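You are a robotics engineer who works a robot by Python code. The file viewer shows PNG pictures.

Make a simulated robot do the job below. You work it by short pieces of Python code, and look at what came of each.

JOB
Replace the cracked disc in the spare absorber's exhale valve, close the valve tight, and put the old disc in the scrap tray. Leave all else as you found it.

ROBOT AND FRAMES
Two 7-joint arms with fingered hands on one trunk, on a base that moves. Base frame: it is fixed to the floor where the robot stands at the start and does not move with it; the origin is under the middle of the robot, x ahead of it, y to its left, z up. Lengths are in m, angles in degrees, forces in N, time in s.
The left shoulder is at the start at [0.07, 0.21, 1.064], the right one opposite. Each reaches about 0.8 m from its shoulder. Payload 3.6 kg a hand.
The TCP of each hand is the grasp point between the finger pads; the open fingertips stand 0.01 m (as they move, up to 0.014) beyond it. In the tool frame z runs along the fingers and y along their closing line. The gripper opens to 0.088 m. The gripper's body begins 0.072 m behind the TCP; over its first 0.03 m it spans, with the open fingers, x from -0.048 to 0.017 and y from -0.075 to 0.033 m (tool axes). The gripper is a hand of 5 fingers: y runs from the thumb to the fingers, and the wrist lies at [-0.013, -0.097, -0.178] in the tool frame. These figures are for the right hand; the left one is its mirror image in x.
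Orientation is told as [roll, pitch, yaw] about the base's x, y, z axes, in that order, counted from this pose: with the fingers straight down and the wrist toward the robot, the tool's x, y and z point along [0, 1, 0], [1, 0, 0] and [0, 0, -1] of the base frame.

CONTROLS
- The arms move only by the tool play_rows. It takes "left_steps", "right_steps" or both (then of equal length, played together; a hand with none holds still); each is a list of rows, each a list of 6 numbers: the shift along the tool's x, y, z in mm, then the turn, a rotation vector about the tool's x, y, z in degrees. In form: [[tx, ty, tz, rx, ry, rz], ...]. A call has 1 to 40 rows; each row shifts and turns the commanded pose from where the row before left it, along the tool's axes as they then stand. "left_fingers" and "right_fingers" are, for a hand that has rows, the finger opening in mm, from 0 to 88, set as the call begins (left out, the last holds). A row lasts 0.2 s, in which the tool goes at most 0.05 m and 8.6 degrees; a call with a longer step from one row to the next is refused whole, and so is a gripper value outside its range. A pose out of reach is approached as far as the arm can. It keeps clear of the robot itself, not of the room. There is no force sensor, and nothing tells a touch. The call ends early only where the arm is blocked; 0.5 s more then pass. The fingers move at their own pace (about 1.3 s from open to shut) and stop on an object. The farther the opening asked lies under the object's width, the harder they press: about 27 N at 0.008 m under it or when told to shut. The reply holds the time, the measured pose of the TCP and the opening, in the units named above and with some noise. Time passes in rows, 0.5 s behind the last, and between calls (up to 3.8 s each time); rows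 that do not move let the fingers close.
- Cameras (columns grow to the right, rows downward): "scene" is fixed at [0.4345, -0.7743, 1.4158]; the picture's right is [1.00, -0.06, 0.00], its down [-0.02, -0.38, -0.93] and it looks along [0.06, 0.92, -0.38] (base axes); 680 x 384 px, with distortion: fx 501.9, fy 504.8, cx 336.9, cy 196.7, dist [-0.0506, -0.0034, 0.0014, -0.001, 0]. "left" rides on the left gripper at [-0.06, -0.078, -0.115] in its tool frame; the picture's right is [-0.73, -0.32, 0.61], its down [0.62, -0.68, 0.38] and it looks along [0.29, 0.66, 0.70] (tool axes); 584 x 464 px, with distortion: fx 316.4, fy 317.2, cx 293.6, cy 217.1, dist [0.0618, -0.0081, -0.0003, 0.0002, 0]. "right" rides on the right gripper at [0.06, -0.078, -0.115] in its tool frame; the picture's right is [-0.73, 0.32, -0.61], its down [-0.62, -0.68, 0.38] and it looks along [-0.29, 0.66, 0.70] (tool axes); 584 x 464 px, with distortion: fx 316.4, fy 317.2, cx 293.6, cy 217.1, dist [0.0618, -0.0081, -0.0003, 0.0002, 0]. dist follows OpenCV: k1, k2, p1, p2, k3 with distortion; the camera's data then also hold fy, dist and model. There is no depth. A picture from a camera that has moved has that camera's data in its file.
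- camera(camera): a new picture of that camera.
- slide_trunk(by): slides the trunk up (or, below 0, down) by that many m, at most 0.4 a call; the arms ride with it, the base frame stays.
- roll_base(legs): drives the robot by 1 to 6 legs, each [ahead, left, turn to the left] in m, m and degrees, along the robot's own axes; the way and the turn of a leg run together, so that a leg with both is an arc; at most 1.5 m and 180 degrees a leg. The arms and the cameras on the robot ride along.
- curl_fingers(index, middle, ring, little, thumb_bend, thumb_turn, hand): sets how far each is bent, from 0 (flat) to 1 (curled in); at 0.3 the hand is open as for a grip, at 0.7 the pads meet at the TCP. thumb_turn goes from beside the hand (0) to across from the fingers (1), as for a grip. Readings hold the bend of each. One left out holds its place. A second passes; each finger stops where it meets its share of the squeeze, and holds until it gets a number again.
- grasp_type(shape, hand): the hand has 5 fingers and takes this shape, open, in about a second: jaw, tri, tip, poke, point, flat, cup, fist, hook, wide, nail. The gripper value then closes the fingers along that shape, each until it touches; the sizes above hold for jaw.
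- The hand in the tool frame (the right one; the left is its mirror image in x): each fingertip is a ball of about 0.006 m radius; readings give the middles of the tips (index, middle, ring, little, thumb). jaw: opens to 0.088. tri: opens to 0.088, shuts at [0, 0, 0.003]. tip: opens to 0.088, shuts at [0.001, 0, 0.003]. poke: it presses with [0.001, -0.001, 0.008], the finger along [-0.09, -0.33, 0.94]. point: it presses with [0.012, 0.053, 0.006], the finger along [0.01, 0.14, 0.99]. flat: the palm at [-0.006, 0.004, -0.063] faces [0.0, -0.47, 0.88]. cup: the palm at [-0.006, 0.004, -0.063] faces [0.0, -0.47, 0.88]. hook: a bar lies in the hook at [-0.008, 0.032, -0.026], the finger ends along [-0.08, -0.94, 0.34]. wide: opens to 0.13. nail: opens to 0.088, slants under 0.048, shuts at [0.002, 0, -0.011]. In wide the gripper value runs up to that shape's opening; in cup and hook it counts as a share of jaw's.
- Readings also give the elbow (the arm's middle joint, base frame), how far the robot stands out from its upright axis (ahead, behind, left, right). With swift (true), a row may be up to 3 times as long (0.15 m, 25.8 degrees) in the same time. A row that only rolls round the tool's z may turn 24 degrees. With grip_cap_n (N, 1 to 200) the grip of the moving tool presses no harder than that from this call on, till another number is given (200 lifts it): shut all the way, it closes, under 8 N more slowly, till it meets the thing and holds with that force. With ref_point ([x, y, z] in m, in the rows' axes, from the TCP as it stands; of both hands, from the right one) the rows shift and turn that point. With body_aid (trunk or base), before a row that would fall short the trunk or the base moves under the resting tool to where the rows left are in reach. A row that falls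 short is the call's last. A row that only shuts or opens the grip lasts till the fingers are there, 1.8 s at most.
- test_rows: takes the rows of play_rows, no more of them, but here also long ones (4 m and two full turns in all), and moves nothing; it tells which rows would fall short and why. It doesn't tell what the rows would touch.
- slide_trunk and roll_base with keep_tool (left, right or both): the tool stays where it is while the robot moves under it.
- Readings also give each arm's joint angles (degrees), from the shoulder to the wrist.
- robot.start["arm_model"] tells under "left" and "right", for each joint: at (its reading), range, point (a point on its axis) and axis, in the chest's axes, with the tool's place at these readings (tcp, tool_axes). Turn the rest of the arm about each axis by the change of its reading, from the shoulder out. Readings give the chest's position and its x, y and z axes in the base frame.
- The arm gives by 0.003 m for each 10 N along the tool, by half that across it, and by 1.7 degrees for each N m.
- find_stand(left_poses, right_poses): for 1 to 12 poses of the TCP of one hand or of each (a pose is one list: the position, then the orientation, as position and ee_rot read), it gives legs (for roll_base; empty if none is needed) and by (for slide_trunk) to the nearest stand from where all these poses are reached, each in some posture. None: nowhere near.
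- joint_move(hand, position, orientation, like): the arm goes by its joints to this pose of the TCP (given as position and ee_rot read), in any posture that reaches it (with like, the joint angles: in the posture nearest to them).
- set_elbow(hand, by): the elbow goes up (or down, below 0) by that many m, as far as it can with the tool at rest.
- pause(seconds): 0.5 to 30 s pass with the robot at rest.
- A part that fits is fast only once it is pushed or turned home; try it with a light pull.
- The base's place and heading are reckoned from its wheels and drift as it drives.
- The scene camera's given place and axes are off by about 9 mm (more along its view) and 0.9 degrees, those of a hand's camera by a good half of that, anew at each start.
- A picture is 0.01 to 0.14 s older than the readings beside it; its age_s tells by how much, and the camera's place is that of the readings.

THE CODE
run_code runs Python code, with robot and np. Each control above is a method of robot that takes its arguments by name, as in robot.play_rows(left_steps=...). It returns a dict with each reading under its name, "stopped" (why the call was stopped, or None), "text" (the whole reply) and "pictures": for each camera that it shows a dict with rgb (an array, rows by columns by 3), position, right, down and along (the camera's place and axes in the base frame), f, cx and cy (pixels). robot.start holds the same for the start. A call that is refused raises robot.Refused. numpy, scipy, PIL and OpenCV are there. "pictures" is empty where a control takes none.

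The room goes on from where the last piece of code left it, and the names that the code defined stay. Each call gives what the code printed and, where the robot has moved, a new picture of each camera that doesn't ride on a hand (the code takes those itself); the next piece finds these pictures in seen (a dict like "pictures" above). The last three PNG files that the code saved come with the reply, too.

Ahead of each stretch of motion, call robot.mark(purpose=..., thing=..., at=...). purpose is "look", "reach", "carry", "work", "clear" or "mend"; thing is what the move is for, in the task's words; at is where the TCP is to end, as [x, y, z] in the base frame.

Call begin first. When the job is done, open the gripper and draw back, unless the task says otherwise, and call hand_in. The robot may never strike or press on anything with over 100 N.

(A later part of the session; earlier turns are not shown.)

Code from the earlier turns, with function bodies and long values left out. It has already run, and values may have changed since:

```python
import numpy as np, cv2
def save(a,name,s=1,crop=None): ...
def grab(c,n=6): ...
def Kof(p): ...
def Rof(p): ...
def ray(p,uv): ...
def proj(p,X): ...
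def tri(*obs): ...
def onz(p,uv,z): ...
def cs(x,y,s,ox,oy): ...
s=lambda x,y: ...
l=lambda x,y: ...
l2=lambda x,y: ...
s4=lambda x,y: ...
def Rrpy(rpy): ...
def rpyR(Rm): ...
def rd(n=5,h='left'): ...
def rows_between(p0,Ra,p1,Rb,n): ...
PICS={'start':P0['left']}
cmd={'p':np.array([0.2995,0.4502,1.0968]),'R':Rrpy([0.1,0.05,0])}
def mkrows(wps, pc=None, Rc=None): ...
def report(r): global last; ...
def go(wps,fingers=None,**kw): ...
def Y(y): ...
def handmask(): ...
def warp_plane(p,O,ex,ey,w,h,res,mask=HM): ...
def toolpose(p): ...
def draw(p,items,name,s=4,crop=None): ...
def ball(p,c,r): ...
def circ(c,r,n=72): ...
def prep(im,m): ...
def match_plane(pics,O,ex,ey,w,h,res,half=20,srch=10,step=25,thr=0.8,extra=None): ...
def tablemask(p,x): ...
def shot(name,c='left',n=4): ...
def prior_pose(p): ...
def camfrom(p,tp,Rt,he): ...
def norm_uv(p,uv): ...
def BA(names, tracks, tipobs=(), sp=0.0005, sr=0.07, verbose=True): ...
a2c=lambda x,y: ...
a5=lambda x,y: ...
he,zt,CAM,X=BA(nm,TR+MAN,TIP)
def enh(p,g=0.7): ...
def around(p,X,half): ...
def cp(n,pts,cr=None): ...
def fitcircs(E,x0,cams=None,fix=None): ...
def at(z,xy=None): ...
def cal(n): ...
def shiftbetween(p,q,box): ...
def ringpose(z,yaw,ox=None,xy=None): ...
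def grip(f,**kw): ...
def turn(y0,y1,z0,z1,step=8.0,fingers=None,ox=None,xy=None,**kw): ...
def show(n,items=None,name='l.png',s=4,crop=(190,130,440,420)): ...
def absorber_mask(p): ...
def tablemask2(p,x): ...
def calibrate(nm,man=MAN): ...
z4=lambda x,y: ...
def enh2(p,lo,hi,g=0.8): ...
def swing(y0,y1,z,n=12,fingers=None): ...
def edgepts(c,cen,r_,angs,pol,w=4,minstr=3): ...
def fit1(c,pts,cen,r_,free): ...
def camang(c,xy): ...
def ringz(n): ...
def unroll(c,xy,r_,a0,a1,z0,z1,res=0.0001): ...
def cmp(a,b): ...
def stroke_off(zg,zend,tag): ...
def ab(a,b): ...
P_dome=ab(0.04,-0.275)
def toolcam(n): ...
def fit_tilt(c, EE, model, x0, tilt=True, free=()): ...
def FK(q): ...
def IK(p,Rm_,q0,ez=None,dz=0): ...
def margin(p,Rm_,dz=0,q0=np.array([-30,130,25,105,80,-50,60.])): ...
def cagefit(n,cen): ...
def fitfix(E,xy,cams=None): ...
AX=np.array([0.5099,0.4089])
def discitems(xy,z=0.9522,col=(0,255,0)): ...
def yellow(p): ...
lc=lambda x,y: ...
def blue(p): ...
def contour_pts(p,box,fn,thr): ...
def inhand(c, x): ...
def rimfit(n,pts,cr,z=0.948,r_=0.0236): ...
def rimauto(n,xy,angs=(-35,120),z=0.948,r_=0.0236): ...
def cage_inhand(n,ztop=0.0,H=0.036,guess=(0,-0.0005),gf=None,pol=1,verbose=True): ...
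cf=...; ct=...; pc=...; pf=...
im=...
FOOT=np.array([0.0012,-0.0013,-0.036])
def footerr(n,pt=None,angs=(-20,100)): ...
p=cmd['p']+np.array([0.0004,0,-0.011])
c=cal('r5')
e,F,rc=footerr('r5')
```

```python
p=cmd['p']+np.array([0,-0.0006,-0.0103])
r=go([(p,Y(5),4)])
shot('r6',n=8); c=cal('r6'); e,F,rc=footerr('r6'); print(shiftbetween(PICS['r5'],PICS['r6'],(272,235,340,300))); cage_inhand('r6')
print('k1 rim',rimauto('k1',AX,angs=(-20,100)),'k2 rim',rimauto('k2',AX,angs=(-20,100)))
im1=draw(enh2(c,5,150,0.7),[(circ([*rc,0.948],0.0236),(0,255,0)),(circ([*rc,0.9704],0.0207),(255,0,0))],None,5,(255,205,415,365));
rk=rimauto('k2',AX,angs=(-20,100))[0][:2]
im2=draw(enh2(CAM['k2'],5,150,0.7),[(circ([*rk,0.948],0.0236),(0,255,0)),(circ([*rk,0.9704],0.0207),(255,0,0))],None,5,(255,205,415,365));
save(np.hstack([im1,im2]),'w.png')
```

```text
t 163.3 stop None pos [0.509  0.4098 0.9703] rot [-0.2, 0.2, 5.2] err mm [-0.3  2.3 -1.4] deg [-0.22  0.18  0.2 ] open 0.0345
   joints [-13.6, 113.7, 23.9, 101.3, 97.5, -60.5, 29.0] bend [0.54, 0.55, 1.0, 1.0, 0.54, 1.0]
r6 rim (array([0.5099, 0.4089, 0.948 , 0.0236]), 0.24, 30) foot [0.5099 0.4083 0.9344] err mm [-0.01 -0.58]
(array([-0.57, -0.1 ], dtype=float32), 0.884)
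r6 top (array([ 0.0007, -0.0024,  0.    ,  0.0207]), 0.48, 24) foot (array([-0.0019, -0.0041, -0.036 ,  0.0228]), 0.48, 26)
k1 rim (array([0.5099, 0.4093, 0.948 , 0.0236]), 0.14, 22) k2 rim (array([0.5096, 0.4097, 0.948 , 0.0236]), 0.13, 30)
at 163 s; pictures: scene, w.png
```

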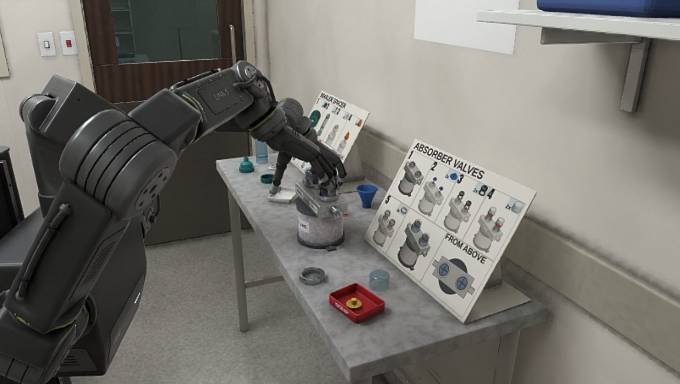

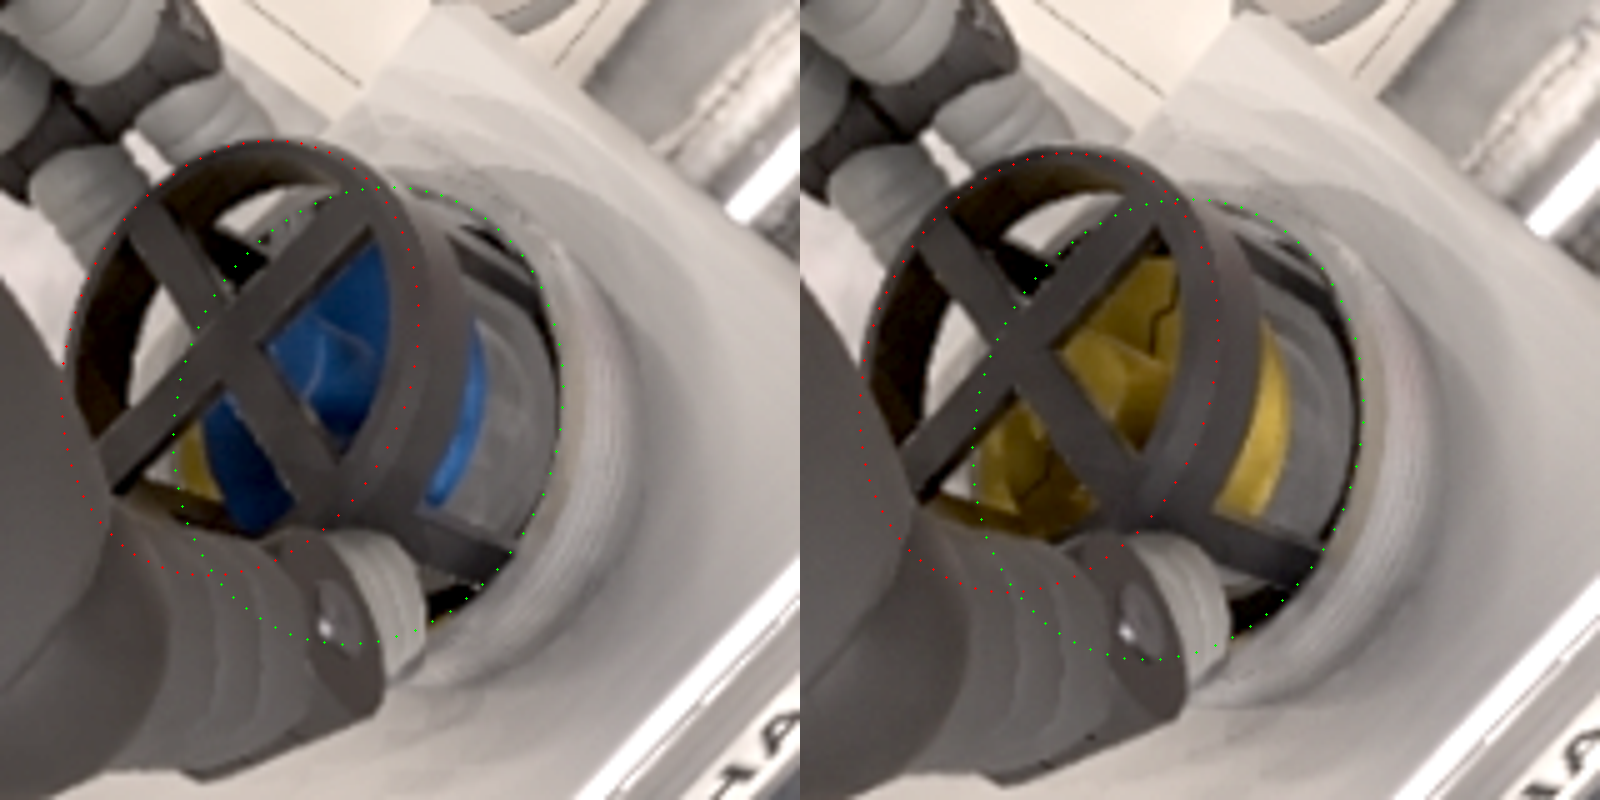

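```python
robot.mark(purpose='clear',thing='cage of the exhale valve',at=at(1.005).tolist())
r=grip(56)
r=go([(cmd['p']+[0,0,0.036],Y(3),3)],fingers=62)
shot('r7',n=8); c=cal('r7'); f=rimauto('r7',AX,angs=(-20,100)); g,pc=cagefit('r7',[*AX,0.9704]); print(f,g)
print('k0',rimauto('k0',AX,angs=(-20,100)),cagefit('k0',[*AX,0.9704])[0])
draw(enh2(c,5,150,0.7),[(circ([*f[0][:2],0.948],0.0236),(0,255,0)),(circ([*f[0][:2],0.9704],0.0207),(255,0,0))]+discitems(f[0][:2],col=(255,255,0)),'l.png',6,(270,210,440,380));
```

```text
t 165.0 stop None pos [0.5083 0.4091 0.9688] rot [-0.2, 0.3, 5.2] err mm [-1.   1.6 -2.9] deg [-0.23  0.28  0.2 ] open 0.0561
   joints [-13.6, 113.7, 23.9, 101.5, 97.4, -60.4, 29.1] bend [0.45, 0.45, 0.95, 0.97, 0.45, 1.0]
   tips [[-0.0084, 0.0343, 0.0034], [0.0068, 0.0331, 0.0029], [0.0202, -0.0059, -0.0468], [0.0297, -0.007, -0.0531], [-0.0001, -0.0355, 0.0013]]
t 166.3 stop None pos [0.5087 0.4087 1.0041] rot [-0.3, 0.0, 2.9] err mm [-0.6  1.2 -3.6] deg [-0.3  -0.02 -0.1 ] open 0.0621
   joints [-13.1, 115.9, 26.9, 97.2, 103.0, -63.4, 23.5] bend [0.42, 0.42, 0.95, 0.96, 0.42, 0.99]
(array([0.51  , 0.4093, 0.948 , 0.0236]), 0.17, 29) (array([0.5095, 0.4089, 0.9704, 0.0207]), 0.05, 24)
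k0 (array([0.5097, 0.4093, 0.948 , 0.0236]), 0.17, 30) (array([0.5098, 0.4088, 0.9704, 0.0207]), 0.04, 24)
at 166 s; pictures: scene, l.png
```

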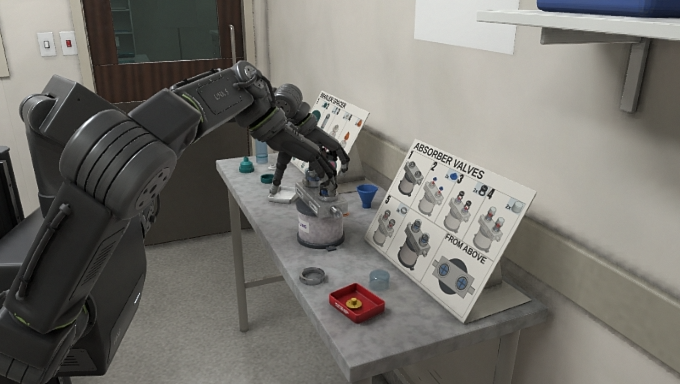

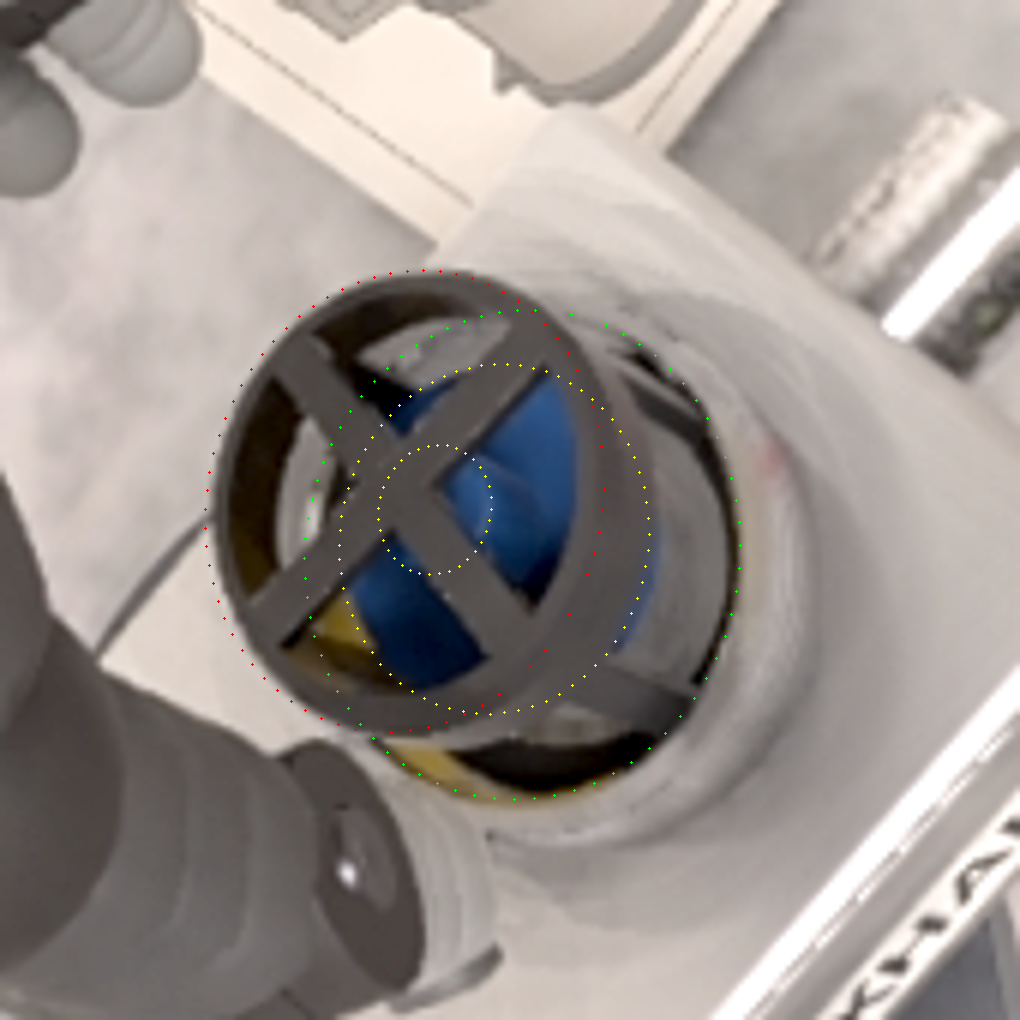

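```python
C6=((210,170,400,410),4)
EE={'top':cp('j6',[(200,375),(240,310),(310,252),(385,229),(440,240)],C6),
    'fo':cp('j6',[(540,287),(600,330),(638,400),(648,480),(630,565),(585,635),(520,680)],C6),
    'fi':cp('j6',[(315,560),(322,470),(360,385),(420,327),(490,310),(560,335),(605,400),(617,480),(598,560),(550,625)],C6)}
MDD={'top':(0.027,0.0234),'fo':(0,0.0263),'fi':(0.0004,0.0218)}
x=fit_tilt(CAM['j6'],EE,MDD,[*P_dome,0.798],tilt=False)
dm=x[:2].copy()
robot.mark(purpose='reach',thing='dome of the exhale valve',at=[*dm.tolist(),0.815])
o=np.array([0.001,-0.001])
w=[([0.545,0.33,0.995],Y(-3),3),([0.595,0.24,0.925],Y(-10),3),([*(dm+o),0.875],Y(-15),2),([*(dm+o),0.848],Y(-15),2)]
rows,_,_=mkrows(w+[([*dm,0.81],Y(-15),2)]); t=robot.test_rows(left_steps=rows)['text']; print(t)
if t.startswith('every'):
    r=go(w,fingers=64)
    shot('s0',n=8); c=cal('s0'); print(c['tool'][0])
    C0=((260,210,430,380),6)
    draw(enh2(c,30,150,1),[(circ([*dm,0.798+dz],r_),(0,255,0)) for dz,r_ in MDD.values()],'l.png',6,C0[0]);
```

```text
centre [0.6161 0.2084 0.7991] tilt [ 0. -0.] free [] rms 0.66
every row is in reach
left fingertips at the last pose, as now bent (base frame): [[0.648, 0.193, 0.805], [0.653, 0.208, 0.806], [0.615, 0.233, 0.856], [0.616, 0.241, 0.861], [0.579, 0.22, 0.807]]
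t 168.9 stop None pos [0.6167 0.2081 0.8479] rot [-0.5, -0.1, -15.2] err mm [-0.4  0.7 -0.1] deg [-0.51  0.03 -0.2 ] open 0.0636
   joints [-53.0, 142.1, 39.9, 92.2, 98.4, -33.0, 34.8] bend [0.41, 0.41, 0.95, 0.96, 0.41, 0.99]
[0.61687327 0.20869007 0.84762515]
at 169 s; pictures: scene, l.png
```

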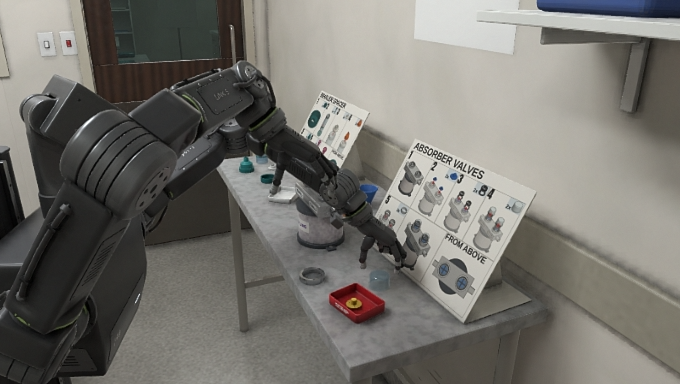

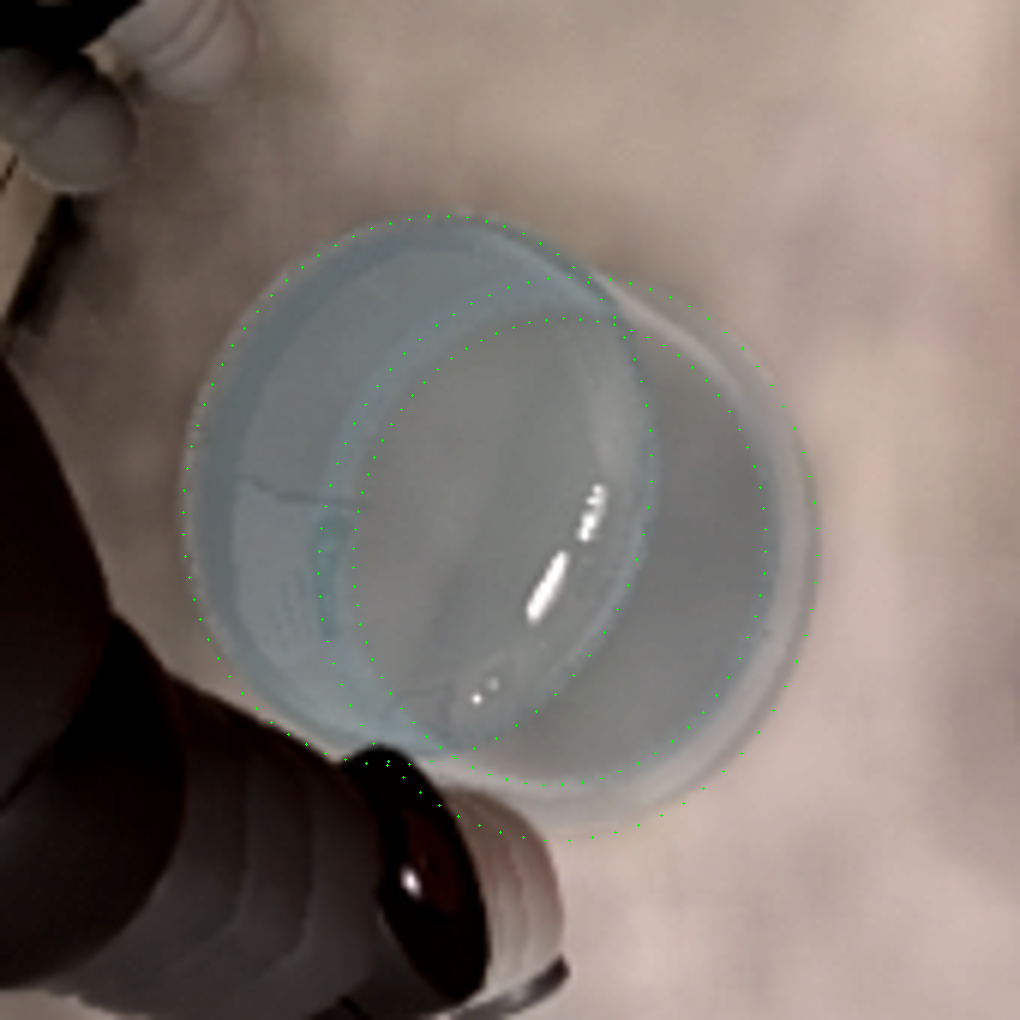

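```python
tgt=np.array([dm[0],dm[1],0.815]); p=cmd['p']+(tgt-c['tool'][0])
r=go([(p+[0,0,0.008],Y(-15),2),(p,Y(-15),2)],fingers=60)
shot('s1',n=8); c=cal('s1'); print(c['tool'][0])
im1=draw(enh2(c,30,150,1),[(circ([*dm,0.798+dz],r_),(0,255,0)) for dz,r_ in MDD.values()],None,5,(240,205,400,365));
if np.abs(c['tool'][0]-tgt).max()<0.003:
    r=grip(0,grip_cap_n=10)
    shot('s2',n=8); c=cal('s2'); print(c['tool'][0])
    im2=draw(enh2(c,30,150,1),[(circ([*dm,0.798+dz],r_),(0,255,0)) for dz,r_ in MDD.values()],None,5,(240,205,400,365));
    im1=np.hstack([im1,im2])
save(im1,'w.png')
```

```text
t 170.1 stop None pos [0.616  0.2114 0.8145] rot [-0.5, -0.1, -15.2] err mm [-0.3  4.3 -0.9] deg [-0.51  0.03 -0.2 ] open 0.0605
   joints [-55.7, 143.0, 37.5, 92.8, 93.6, -28.8, 39.3] bend [0.42, 0.43, 0.95, 0.96, 0.43, 0.99]
[0.61590744 0.21050566 0.81525179]
t 171.6 stop None pos [0.616  0.2113 0.8144] rot [-0.5, -0.1, -15.2] err mm [-0.3  4.2 -1. ] deg [-0.51  0.03 -0.2 ] open 0.0392
   joints [-55.7, 143.0, 37.5, 92.8, 93.6, -28.8, 39.3] bend [0.52, 0.53, 0.97, 0.98, 0.52, 1.0]
   tips [[-0.007, 0.0266, 0.0033], [0.0072, 0.0245, 0.0033], [0.0205, -0.0057, -0.05], [0.0304, -0.0068, -0.0535], [0.0004, -0.0268, 0.0018]]
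[0.61590443 0.21044896 0.81514731]
at 172 s; pictures: scene, w.png
```

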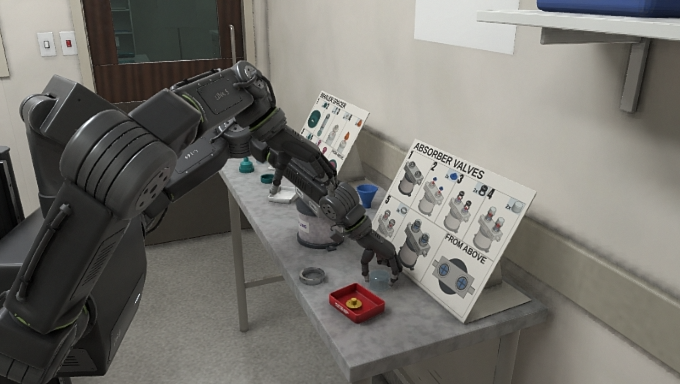

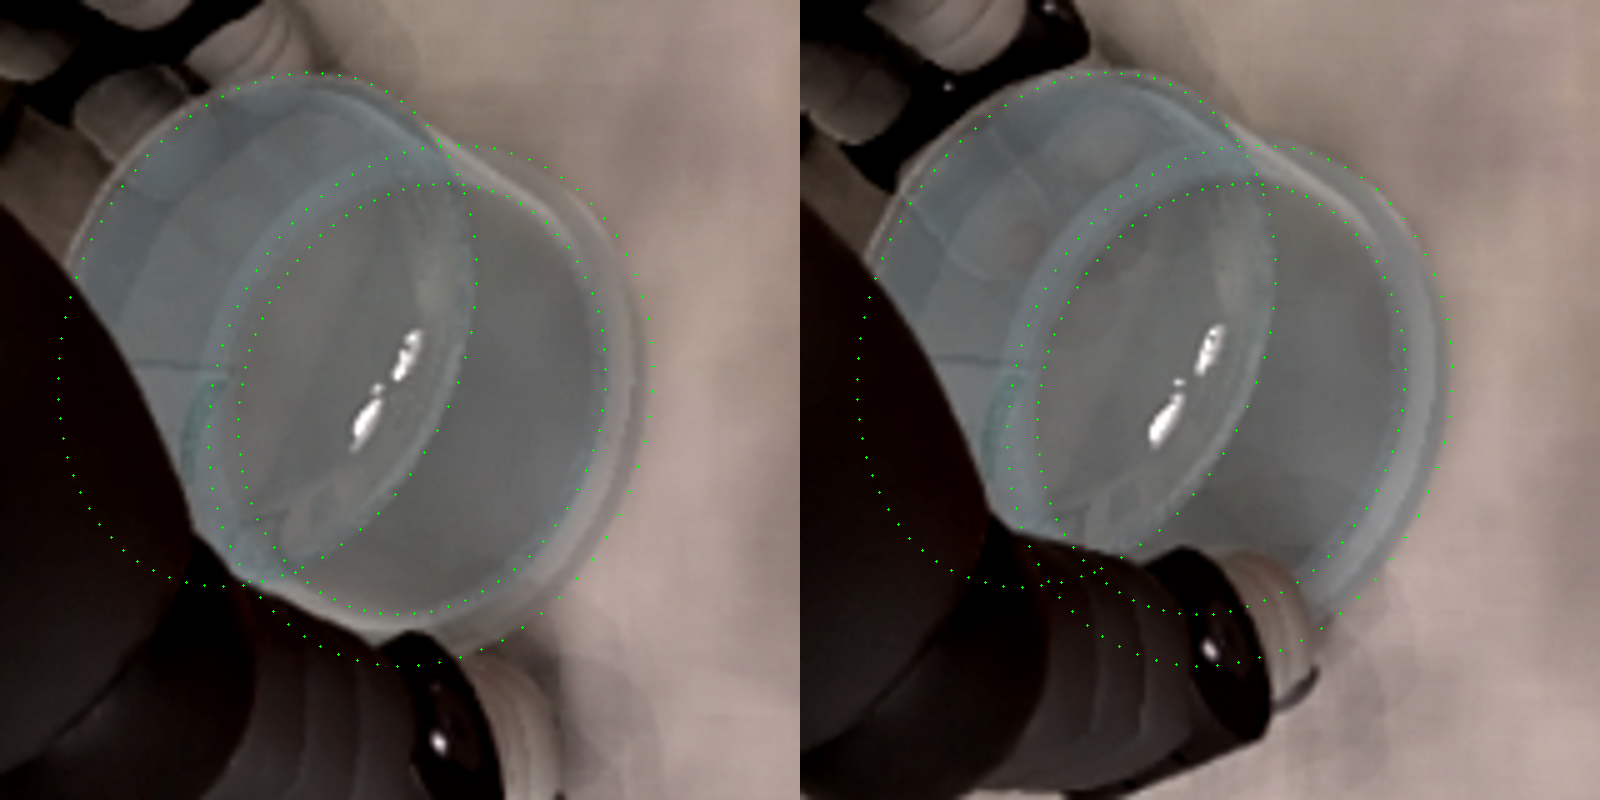

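```python
robot.mark(purpose='carry',thing='dome of the exhale valve',at=at(0.967).tolist())
r=robot.slide_trunk(by=0.07); cmd['p']=cmd['p']+[0,0,0.07]; report(r)
o=np.array([0.001,-0.001])
w=[([0.595,0.245,0.95],Y(-10),2),([0.55,0.33,1.012],Y(-3),3),(at(1.016,AX+o),Y(5),3),(at(1.004,AX+o),Y(5),2)]
rows,_,_=mkrows(w+[(at(0.965),Y(5),2)]); t=robot.test_rows(left_steps=rows)['text']; print(t)
if t.startswith('every'):
    r=go(w); print(r['left_fingertips'])
    shot('s3',n=8); c=cal('s3'); print(c['tool'][0])
    C3=((235,205,425,385),6)
    draw(enh2(c,30,160,1),[],'l.png',6,C3[0]);
    save(enh2(grab('scene',12),10,220)['rgb'],'s.png',20,(303,158,353,208))
```

```text
t 173.0 stop None pos [0.6153 0.2109 0.884 ] rot [-0.5, -0.1, -15.2] err mm [-1.   3.8 -1.4] deg [-0.51  0.03 -0.2 ] open 0.0383
   joints [-55.4, 142.9, 37.2, 93.0, 93.8, -28.7, 39.2] bend [0.52, 0.53, 1.0, 1.0, 0.54, 1.0]
every row is in reach
left fingertips at the last pose, as now bent (base frame): [[0.536, 0.408, 0.961], [0.532, 0.421, 0.961], [0.503, 0.433, 1.018], [0.501, 0.443, 1.022], [0.482, 0.41, 0.962]]
t 175.5 stop None pos [0.5095 0.4113 1.0023] rot [-0.3, 0.0, 5.0] err mm [-1.4  3.4 -1.7] deg [-0.3  -0.03  0.  ] open 0.0383
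   joints [-16.3, 110.0, 23.5, 104.1, 92.1, -58.1, 31.3] bend [0.52, 0.54, 1.0, 1.0, 0.54, 1.0]
[[-0.007, 0.0266, 0.0033], [0.0067, 0.0243, 0.0028], [0.021, -0.0041, -0.0545], [0.0307, -0.0052, -0.059], [0.0004, -0.0268, 0.0018]]
[0.50983341 0.41119705 1.00149538]
at 176 s; pictures: scene, l.png, s.png
```

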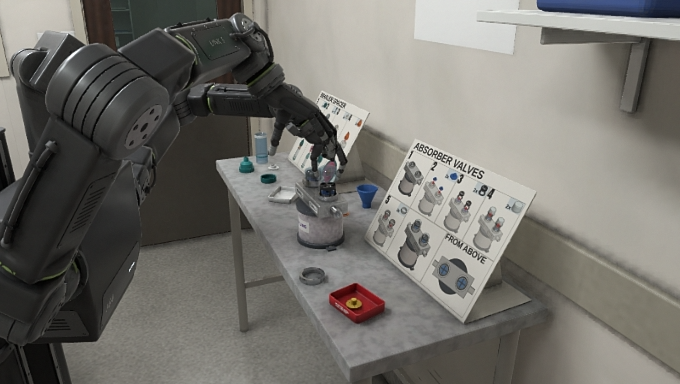

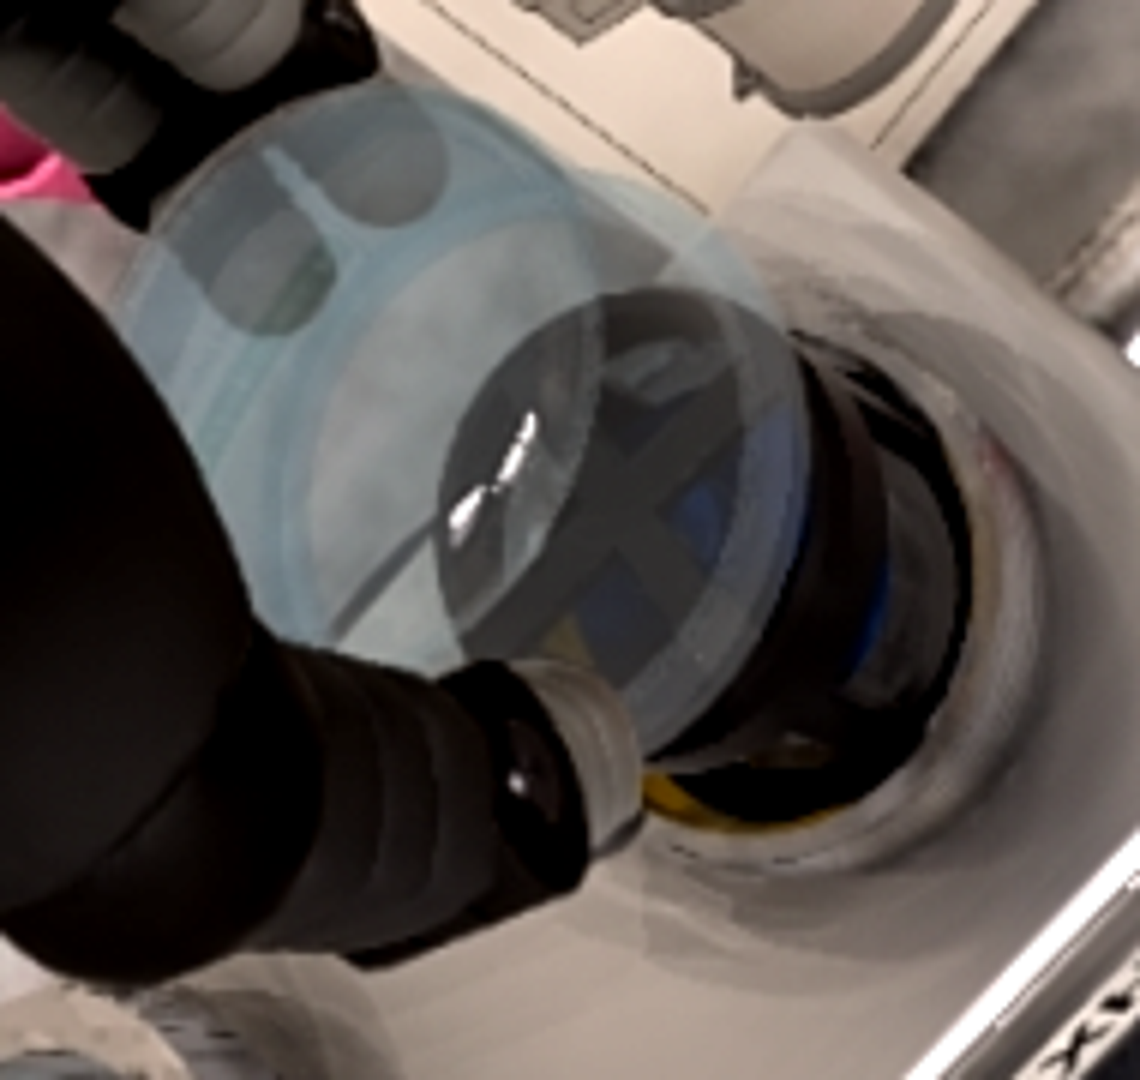

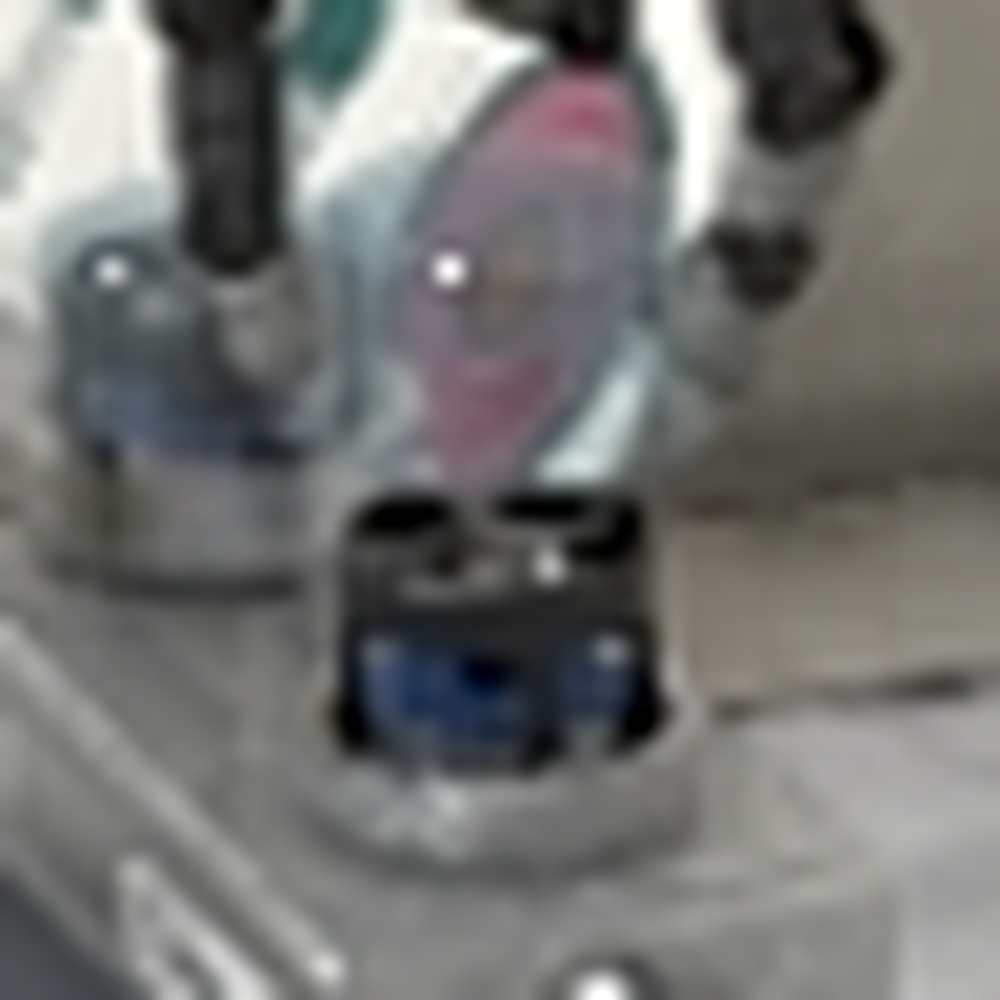

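```python
EE={'top':cp('s3',[(112,315),(160,220),(240,135),(330,90),(400,80),(480,102)],C3),
    'fo':cp('s3',[(590,172),(660,190),(730,240),(785,325),(810,430),(803,540),(765,640),(710,715),(655,758)],C3),
    'fi':cp('s3',[(325,620),(308,540),(315,440),(360,335),(430,255),(510,220),(570,218),(650,245),(715,310),(743,410),(735,510),(695,610),(640,680)],C3)}
xm=fit_tilt(toolcam('s3'),EE,MDD,[0,0,-0.017],tilt=False)
xm2=fit_tilt(toolcam('s3'),EE,MDD,[0,0,-0.017],tilt=True)
tc_=toolcam('s3')
a=fit1(tc_,[u for _,u in EE['fi']],[0,0,-0.0165],0.0218,'xyr'); b=fit1(tc_,[u for _,u in EE['fo']],[0,0,-0.0168],0.0263,'xy'); t_=fit1(tc_,[u for _,u in EE['top']],[0,0,0.0102],0.0234,'xy'); print(a,b,t_)
MOUTH=np.array([*a[0][:2],-0.0168])
cp_=cp('s3',[(460,640),(437,540),(460,430),(520,345),(600,297),(660,287),(740,302)],C3)
print('cage',fit1(CAM['s3'],[u for _,u in cp_],[*AX,0.9704],0.0207,'xy'))
e,F,rc=footerr('s3',MOUTH,angs=(-20,100))
```

```text
centre [-0.0005 -0.0023 -0.0144] tilt [0. 0.] free [] rms 0.31
centre [-0.0005 -0.0023 -0.0143] tilt [-0.   0.3] free [] rms 0.32
(array([ 0.0014, -0.0012, -0.0165,  0.0219]), 0.15, 13) (array([ 0.0003, -0.0018, -0.0168,  0.0263]), 0.14, 9) (array([ 0.0021, -0.0012,  0.0102,  0.0234]), 0.06, 6)
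cage (array([0.509 , 0.4074, 0.9704, 0.0207]), 0.12, 7)
s3 rim (array([0.5097, 0.4086, 0.948 , 0.0236]), 0.08, 30) foot [0.5113 0.4101 0.9847] err mm [1.61 1.45]
at 176 s; pictures: none, as the robot has not moved
```

```python
MOUTH=np.array([0.0009,-0.0015,-0.0165])
e,F,rc=footerr('s3',MOUTH); e=e+np.array([0.0003,0.0004])
p=cmd['p']+np.array([-e[0],-e[1]-0.0003,0.973-F[2]])
r=go([(p+[0,0,0.004],Y(5),2),(p,Y(5),1)])
shot('s4',n=8); c=cal('s4'); e,F,rc=footerr('s4',MOUTH)
draw(enh2(c,30,160,1),[(circ([*rc,0.948],0.0236),(0,255,0)),(circ([*rc,F[2]],0.0218),(255,0,0)),(circ([*rc,0.9704],0.0207),(255,255,0))],'l.png',7,(255,215,405,365));
save(enh2(grab('scene',12),10,220)['rgb'],'s.png',20,(303,158,353,208))
```

```text
s3 rim (array([0.5097, 0.4086, 0.948 , 0.0236]), 0.08, 30) foot [0.5108 0.4097 0.985 ] err mm [1.14 1.11]
t 176.6 stop None pos [0.5091 0.4094 0.9905] rot [-0.3, 0.0, 5.0] err mm [-0.4  3.3 -1.5] deg [-0.3  -0.03  0.  ] open 0.0383
   joints [-16.8, 109.4, 22.7, 105.4, 90.4, -57.0, 32.6] bend [0.52, 0.54, 1.0, 1.0, 0.54, 1.0]
s4 rim (array([0.5101, 0.4096, 0.948 , 0.0236]), 0.19, 29) foot [0.5101 0.4082 0.9747] err mm [ 0.01 -1.43]
at 177 s; pictures: scene, l.png, s.png
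```

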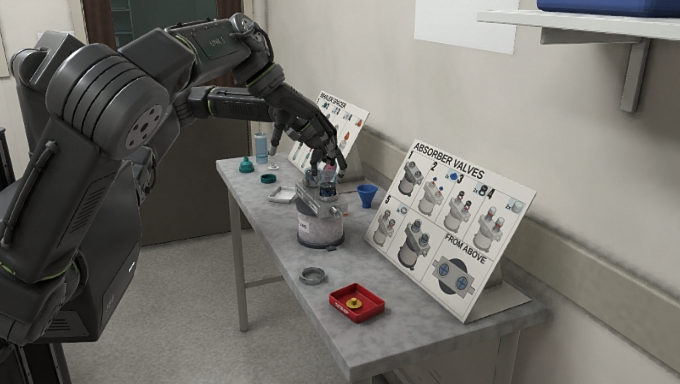

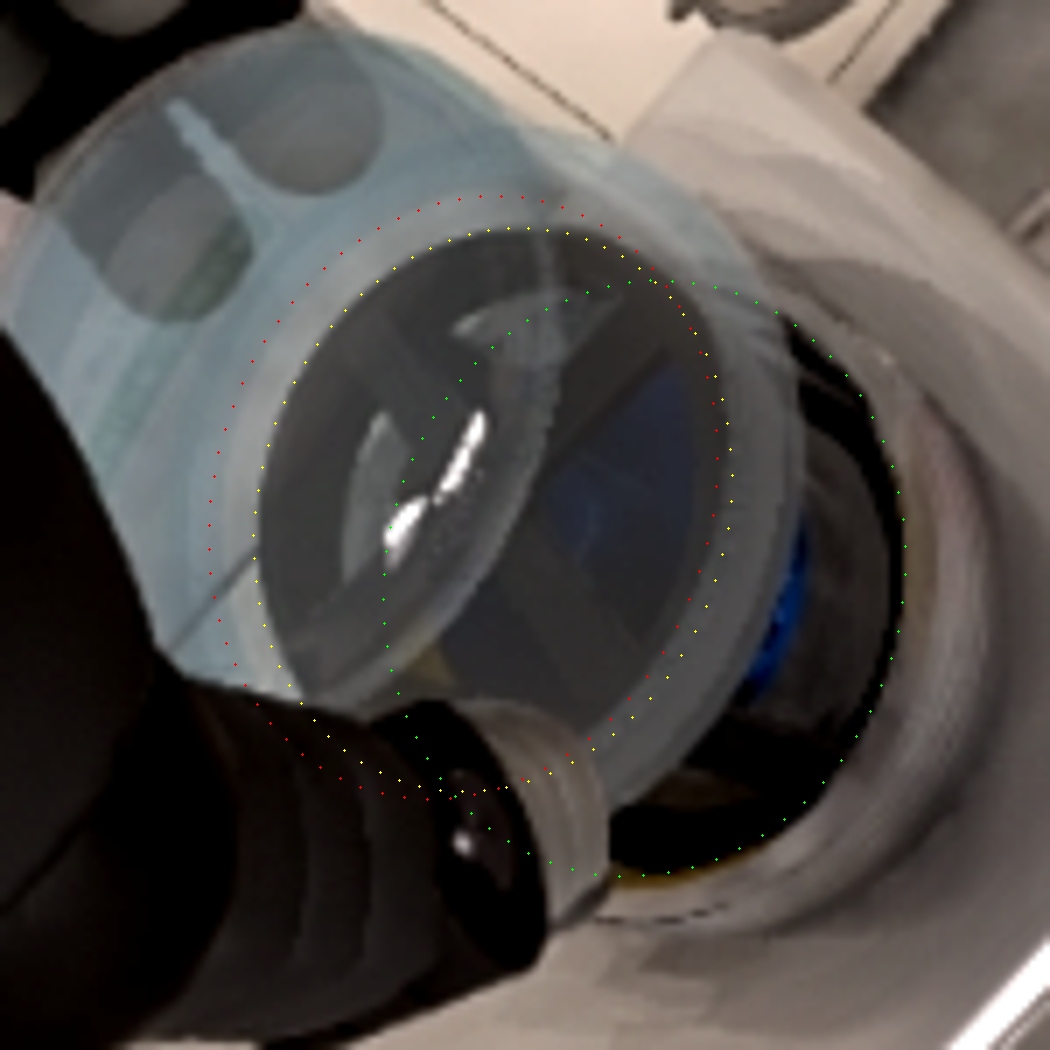

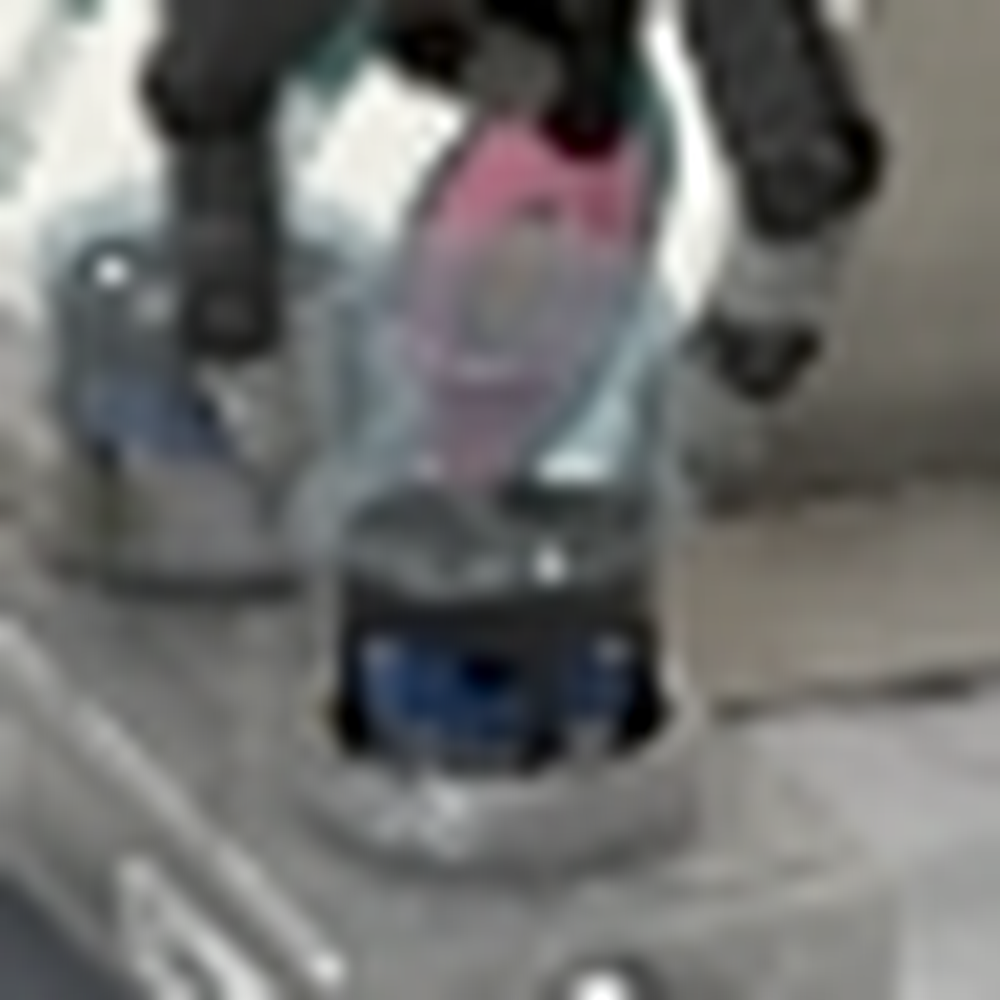

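```python
p=cmd['p']+np.array([0.0001,0.0012,-0.002])
r=go([(p,Y(5),1),(p+[0,0,-0.010],Y(5),3)])
shot('s5',n=8); c=cal('s5'); e,F,rc=footerr('s5',MOUTH,angs=(-20,90))
print(shiftbetween(PICS['s4'],PICS['s5'],(262,215,335,250)))
draw(enh2(c,30,160,1),[(circ([*rc,0.948],0.0236),(0,255,0)),(circ([*rc,F[2]],0.0218),(255,0,0)),(circ([*rc,0.9704],0.0207),(255,255,0))],'l.png',7,(255,215,405,365));
save(enh2(grab('scene',12),10,220)['rgb'],'s.png',20,(303,158,353,208))
```

```text
t 177.8 stop None pos [0.5091 0.4106 0.978 ] rot [-0.3, 0.0, 4.9] err mm [-0.5  3.3 -2. ] deg [-0.3  -0.03 -0.1 ] open 0.0381
   joints [-17.4, 108.5, 21.8, 106.0, 88.8, -55.9, 33.2] bend [0.52, 0.53, 1.0, 1.0, 0.54, 1.0]
s5 rim (array([0.51  , 0.4091, 0.948 , 0.0236]), 0.25, 27) foot [0.5099 0.4093 0.9623] err mm [-0.13  0.17]
(array([-0.05, -0.84], dtype=float32), 0.925)
at 178 s; pictures: scene, l.png, s.png
```

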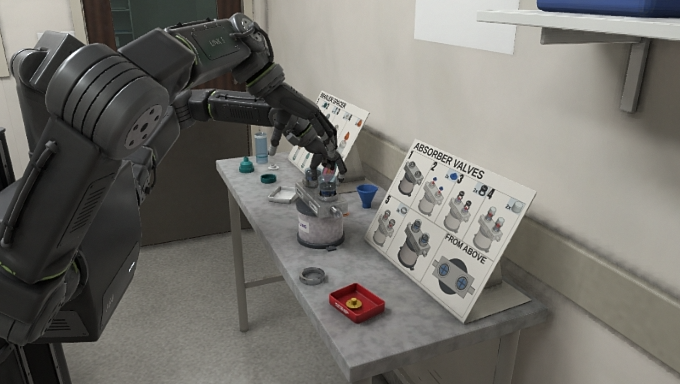

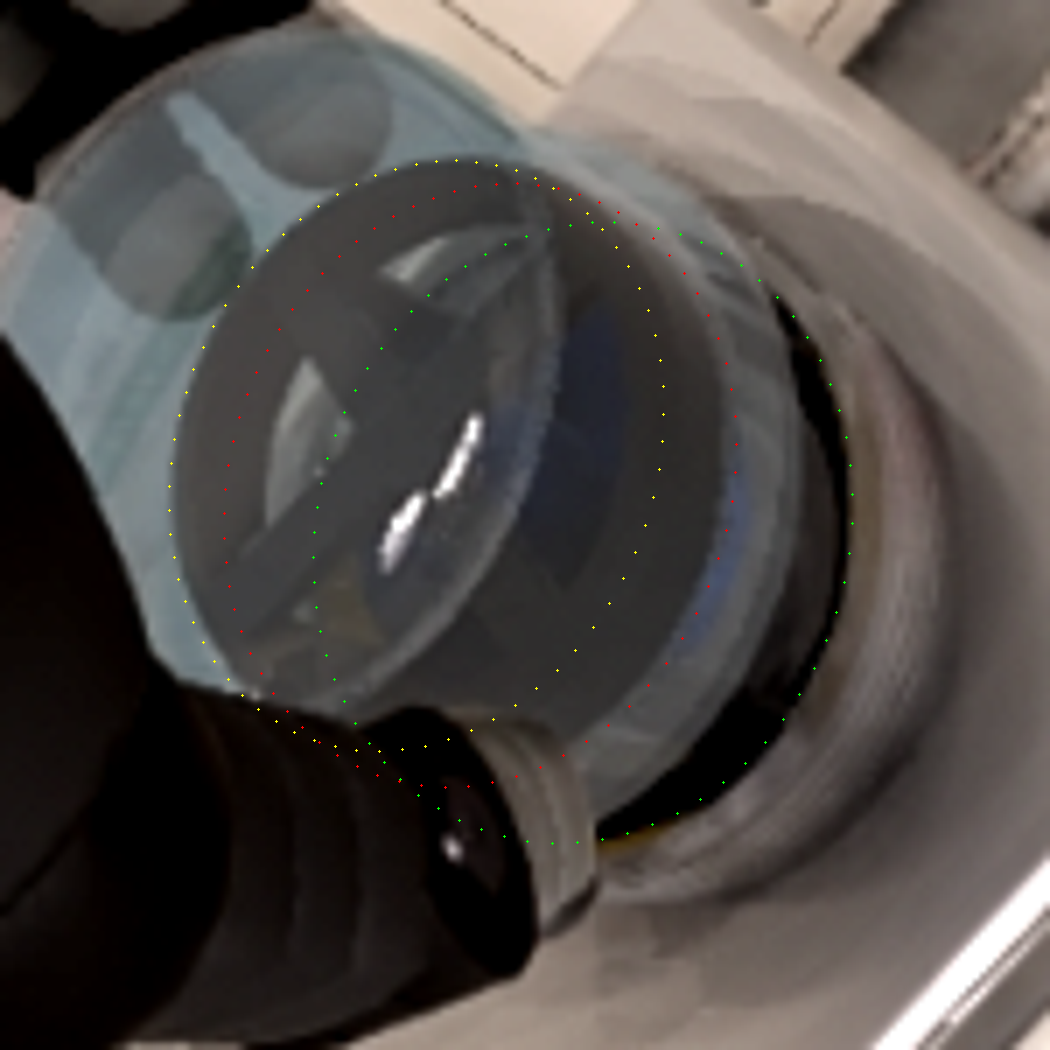

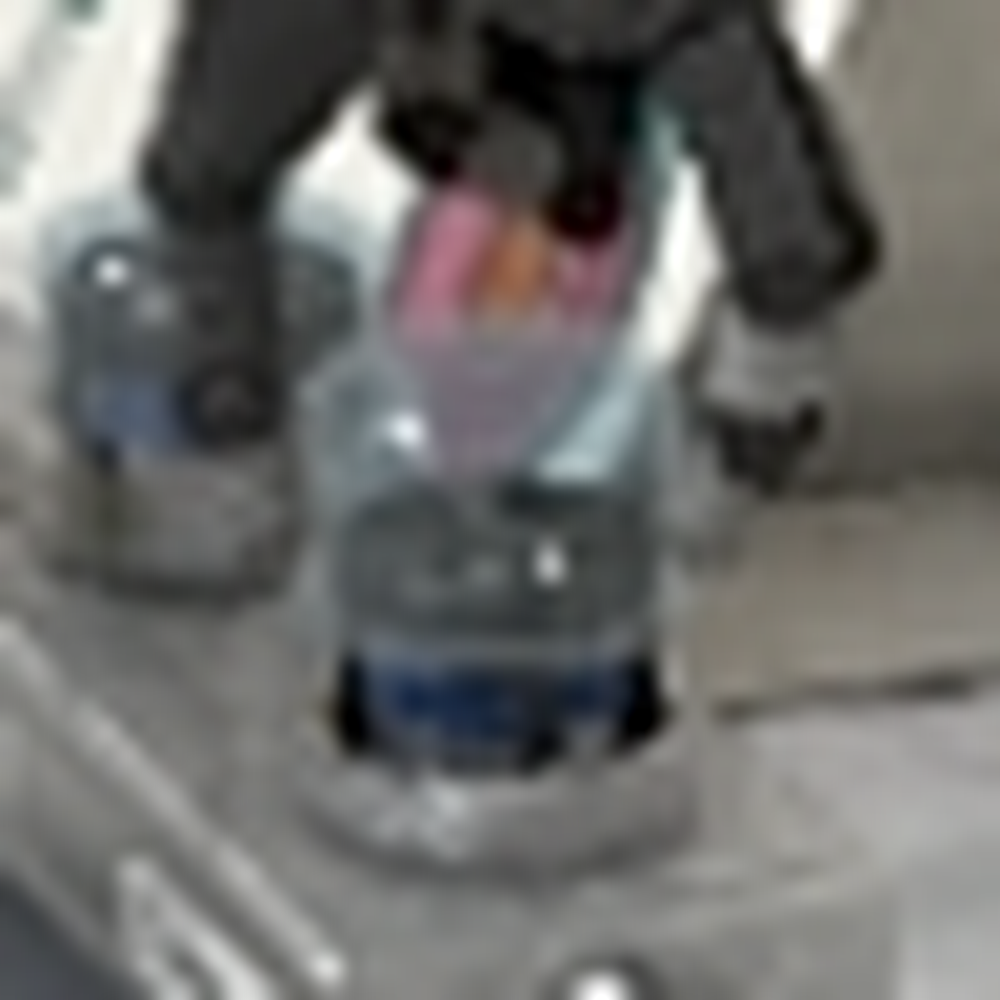

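```python
p=cmd['p']+np.array([0.0003,0,-0.0135])
r=go([(p+[0,0,0.003],Y(5),3),(p,Y(5),2)])
shot('s6',n=8); c=cal('s6'); print(c['tool'][0],inhand(c,MOUTH))
its=[(circ([*AX,0.9773],0.0228),(0,255,0)),(circ([*AX,0.9704],0.0207),(255,255,0)),(circ([*AX,0.950],0.0263),(255,0,0))]
save(np.hstack([draw(enh2(CAM[n],30,160,1),its,None,5,(240,210,400,370)) for n in ('s6','j2')]),'w.png')
save(enh2(grab('scene',12),10,220)['rgb'],'s.png',20,(303,158,353,208))
```

```text
t 179.1 stop None pos [0.5085 0.4107 0.9635] rot [-0.3, 0.1, 5.0] err mm [-1.4  3.4 -3. ] deg [-0.31  0.07  0.  ] open 0.0378
   joints [-18.6, 108.0, 21.0, 106.6, 87.2, -54.3, 34.2] bend [0.52, 0.53, 1.0, 1.0, 0.52, 1.0]
[0.50928616 0.41103801 0.96439456] [0.51027934 0.40955032 0.94789879]
at 179 s; pictures: scene, w.png, s.png
```

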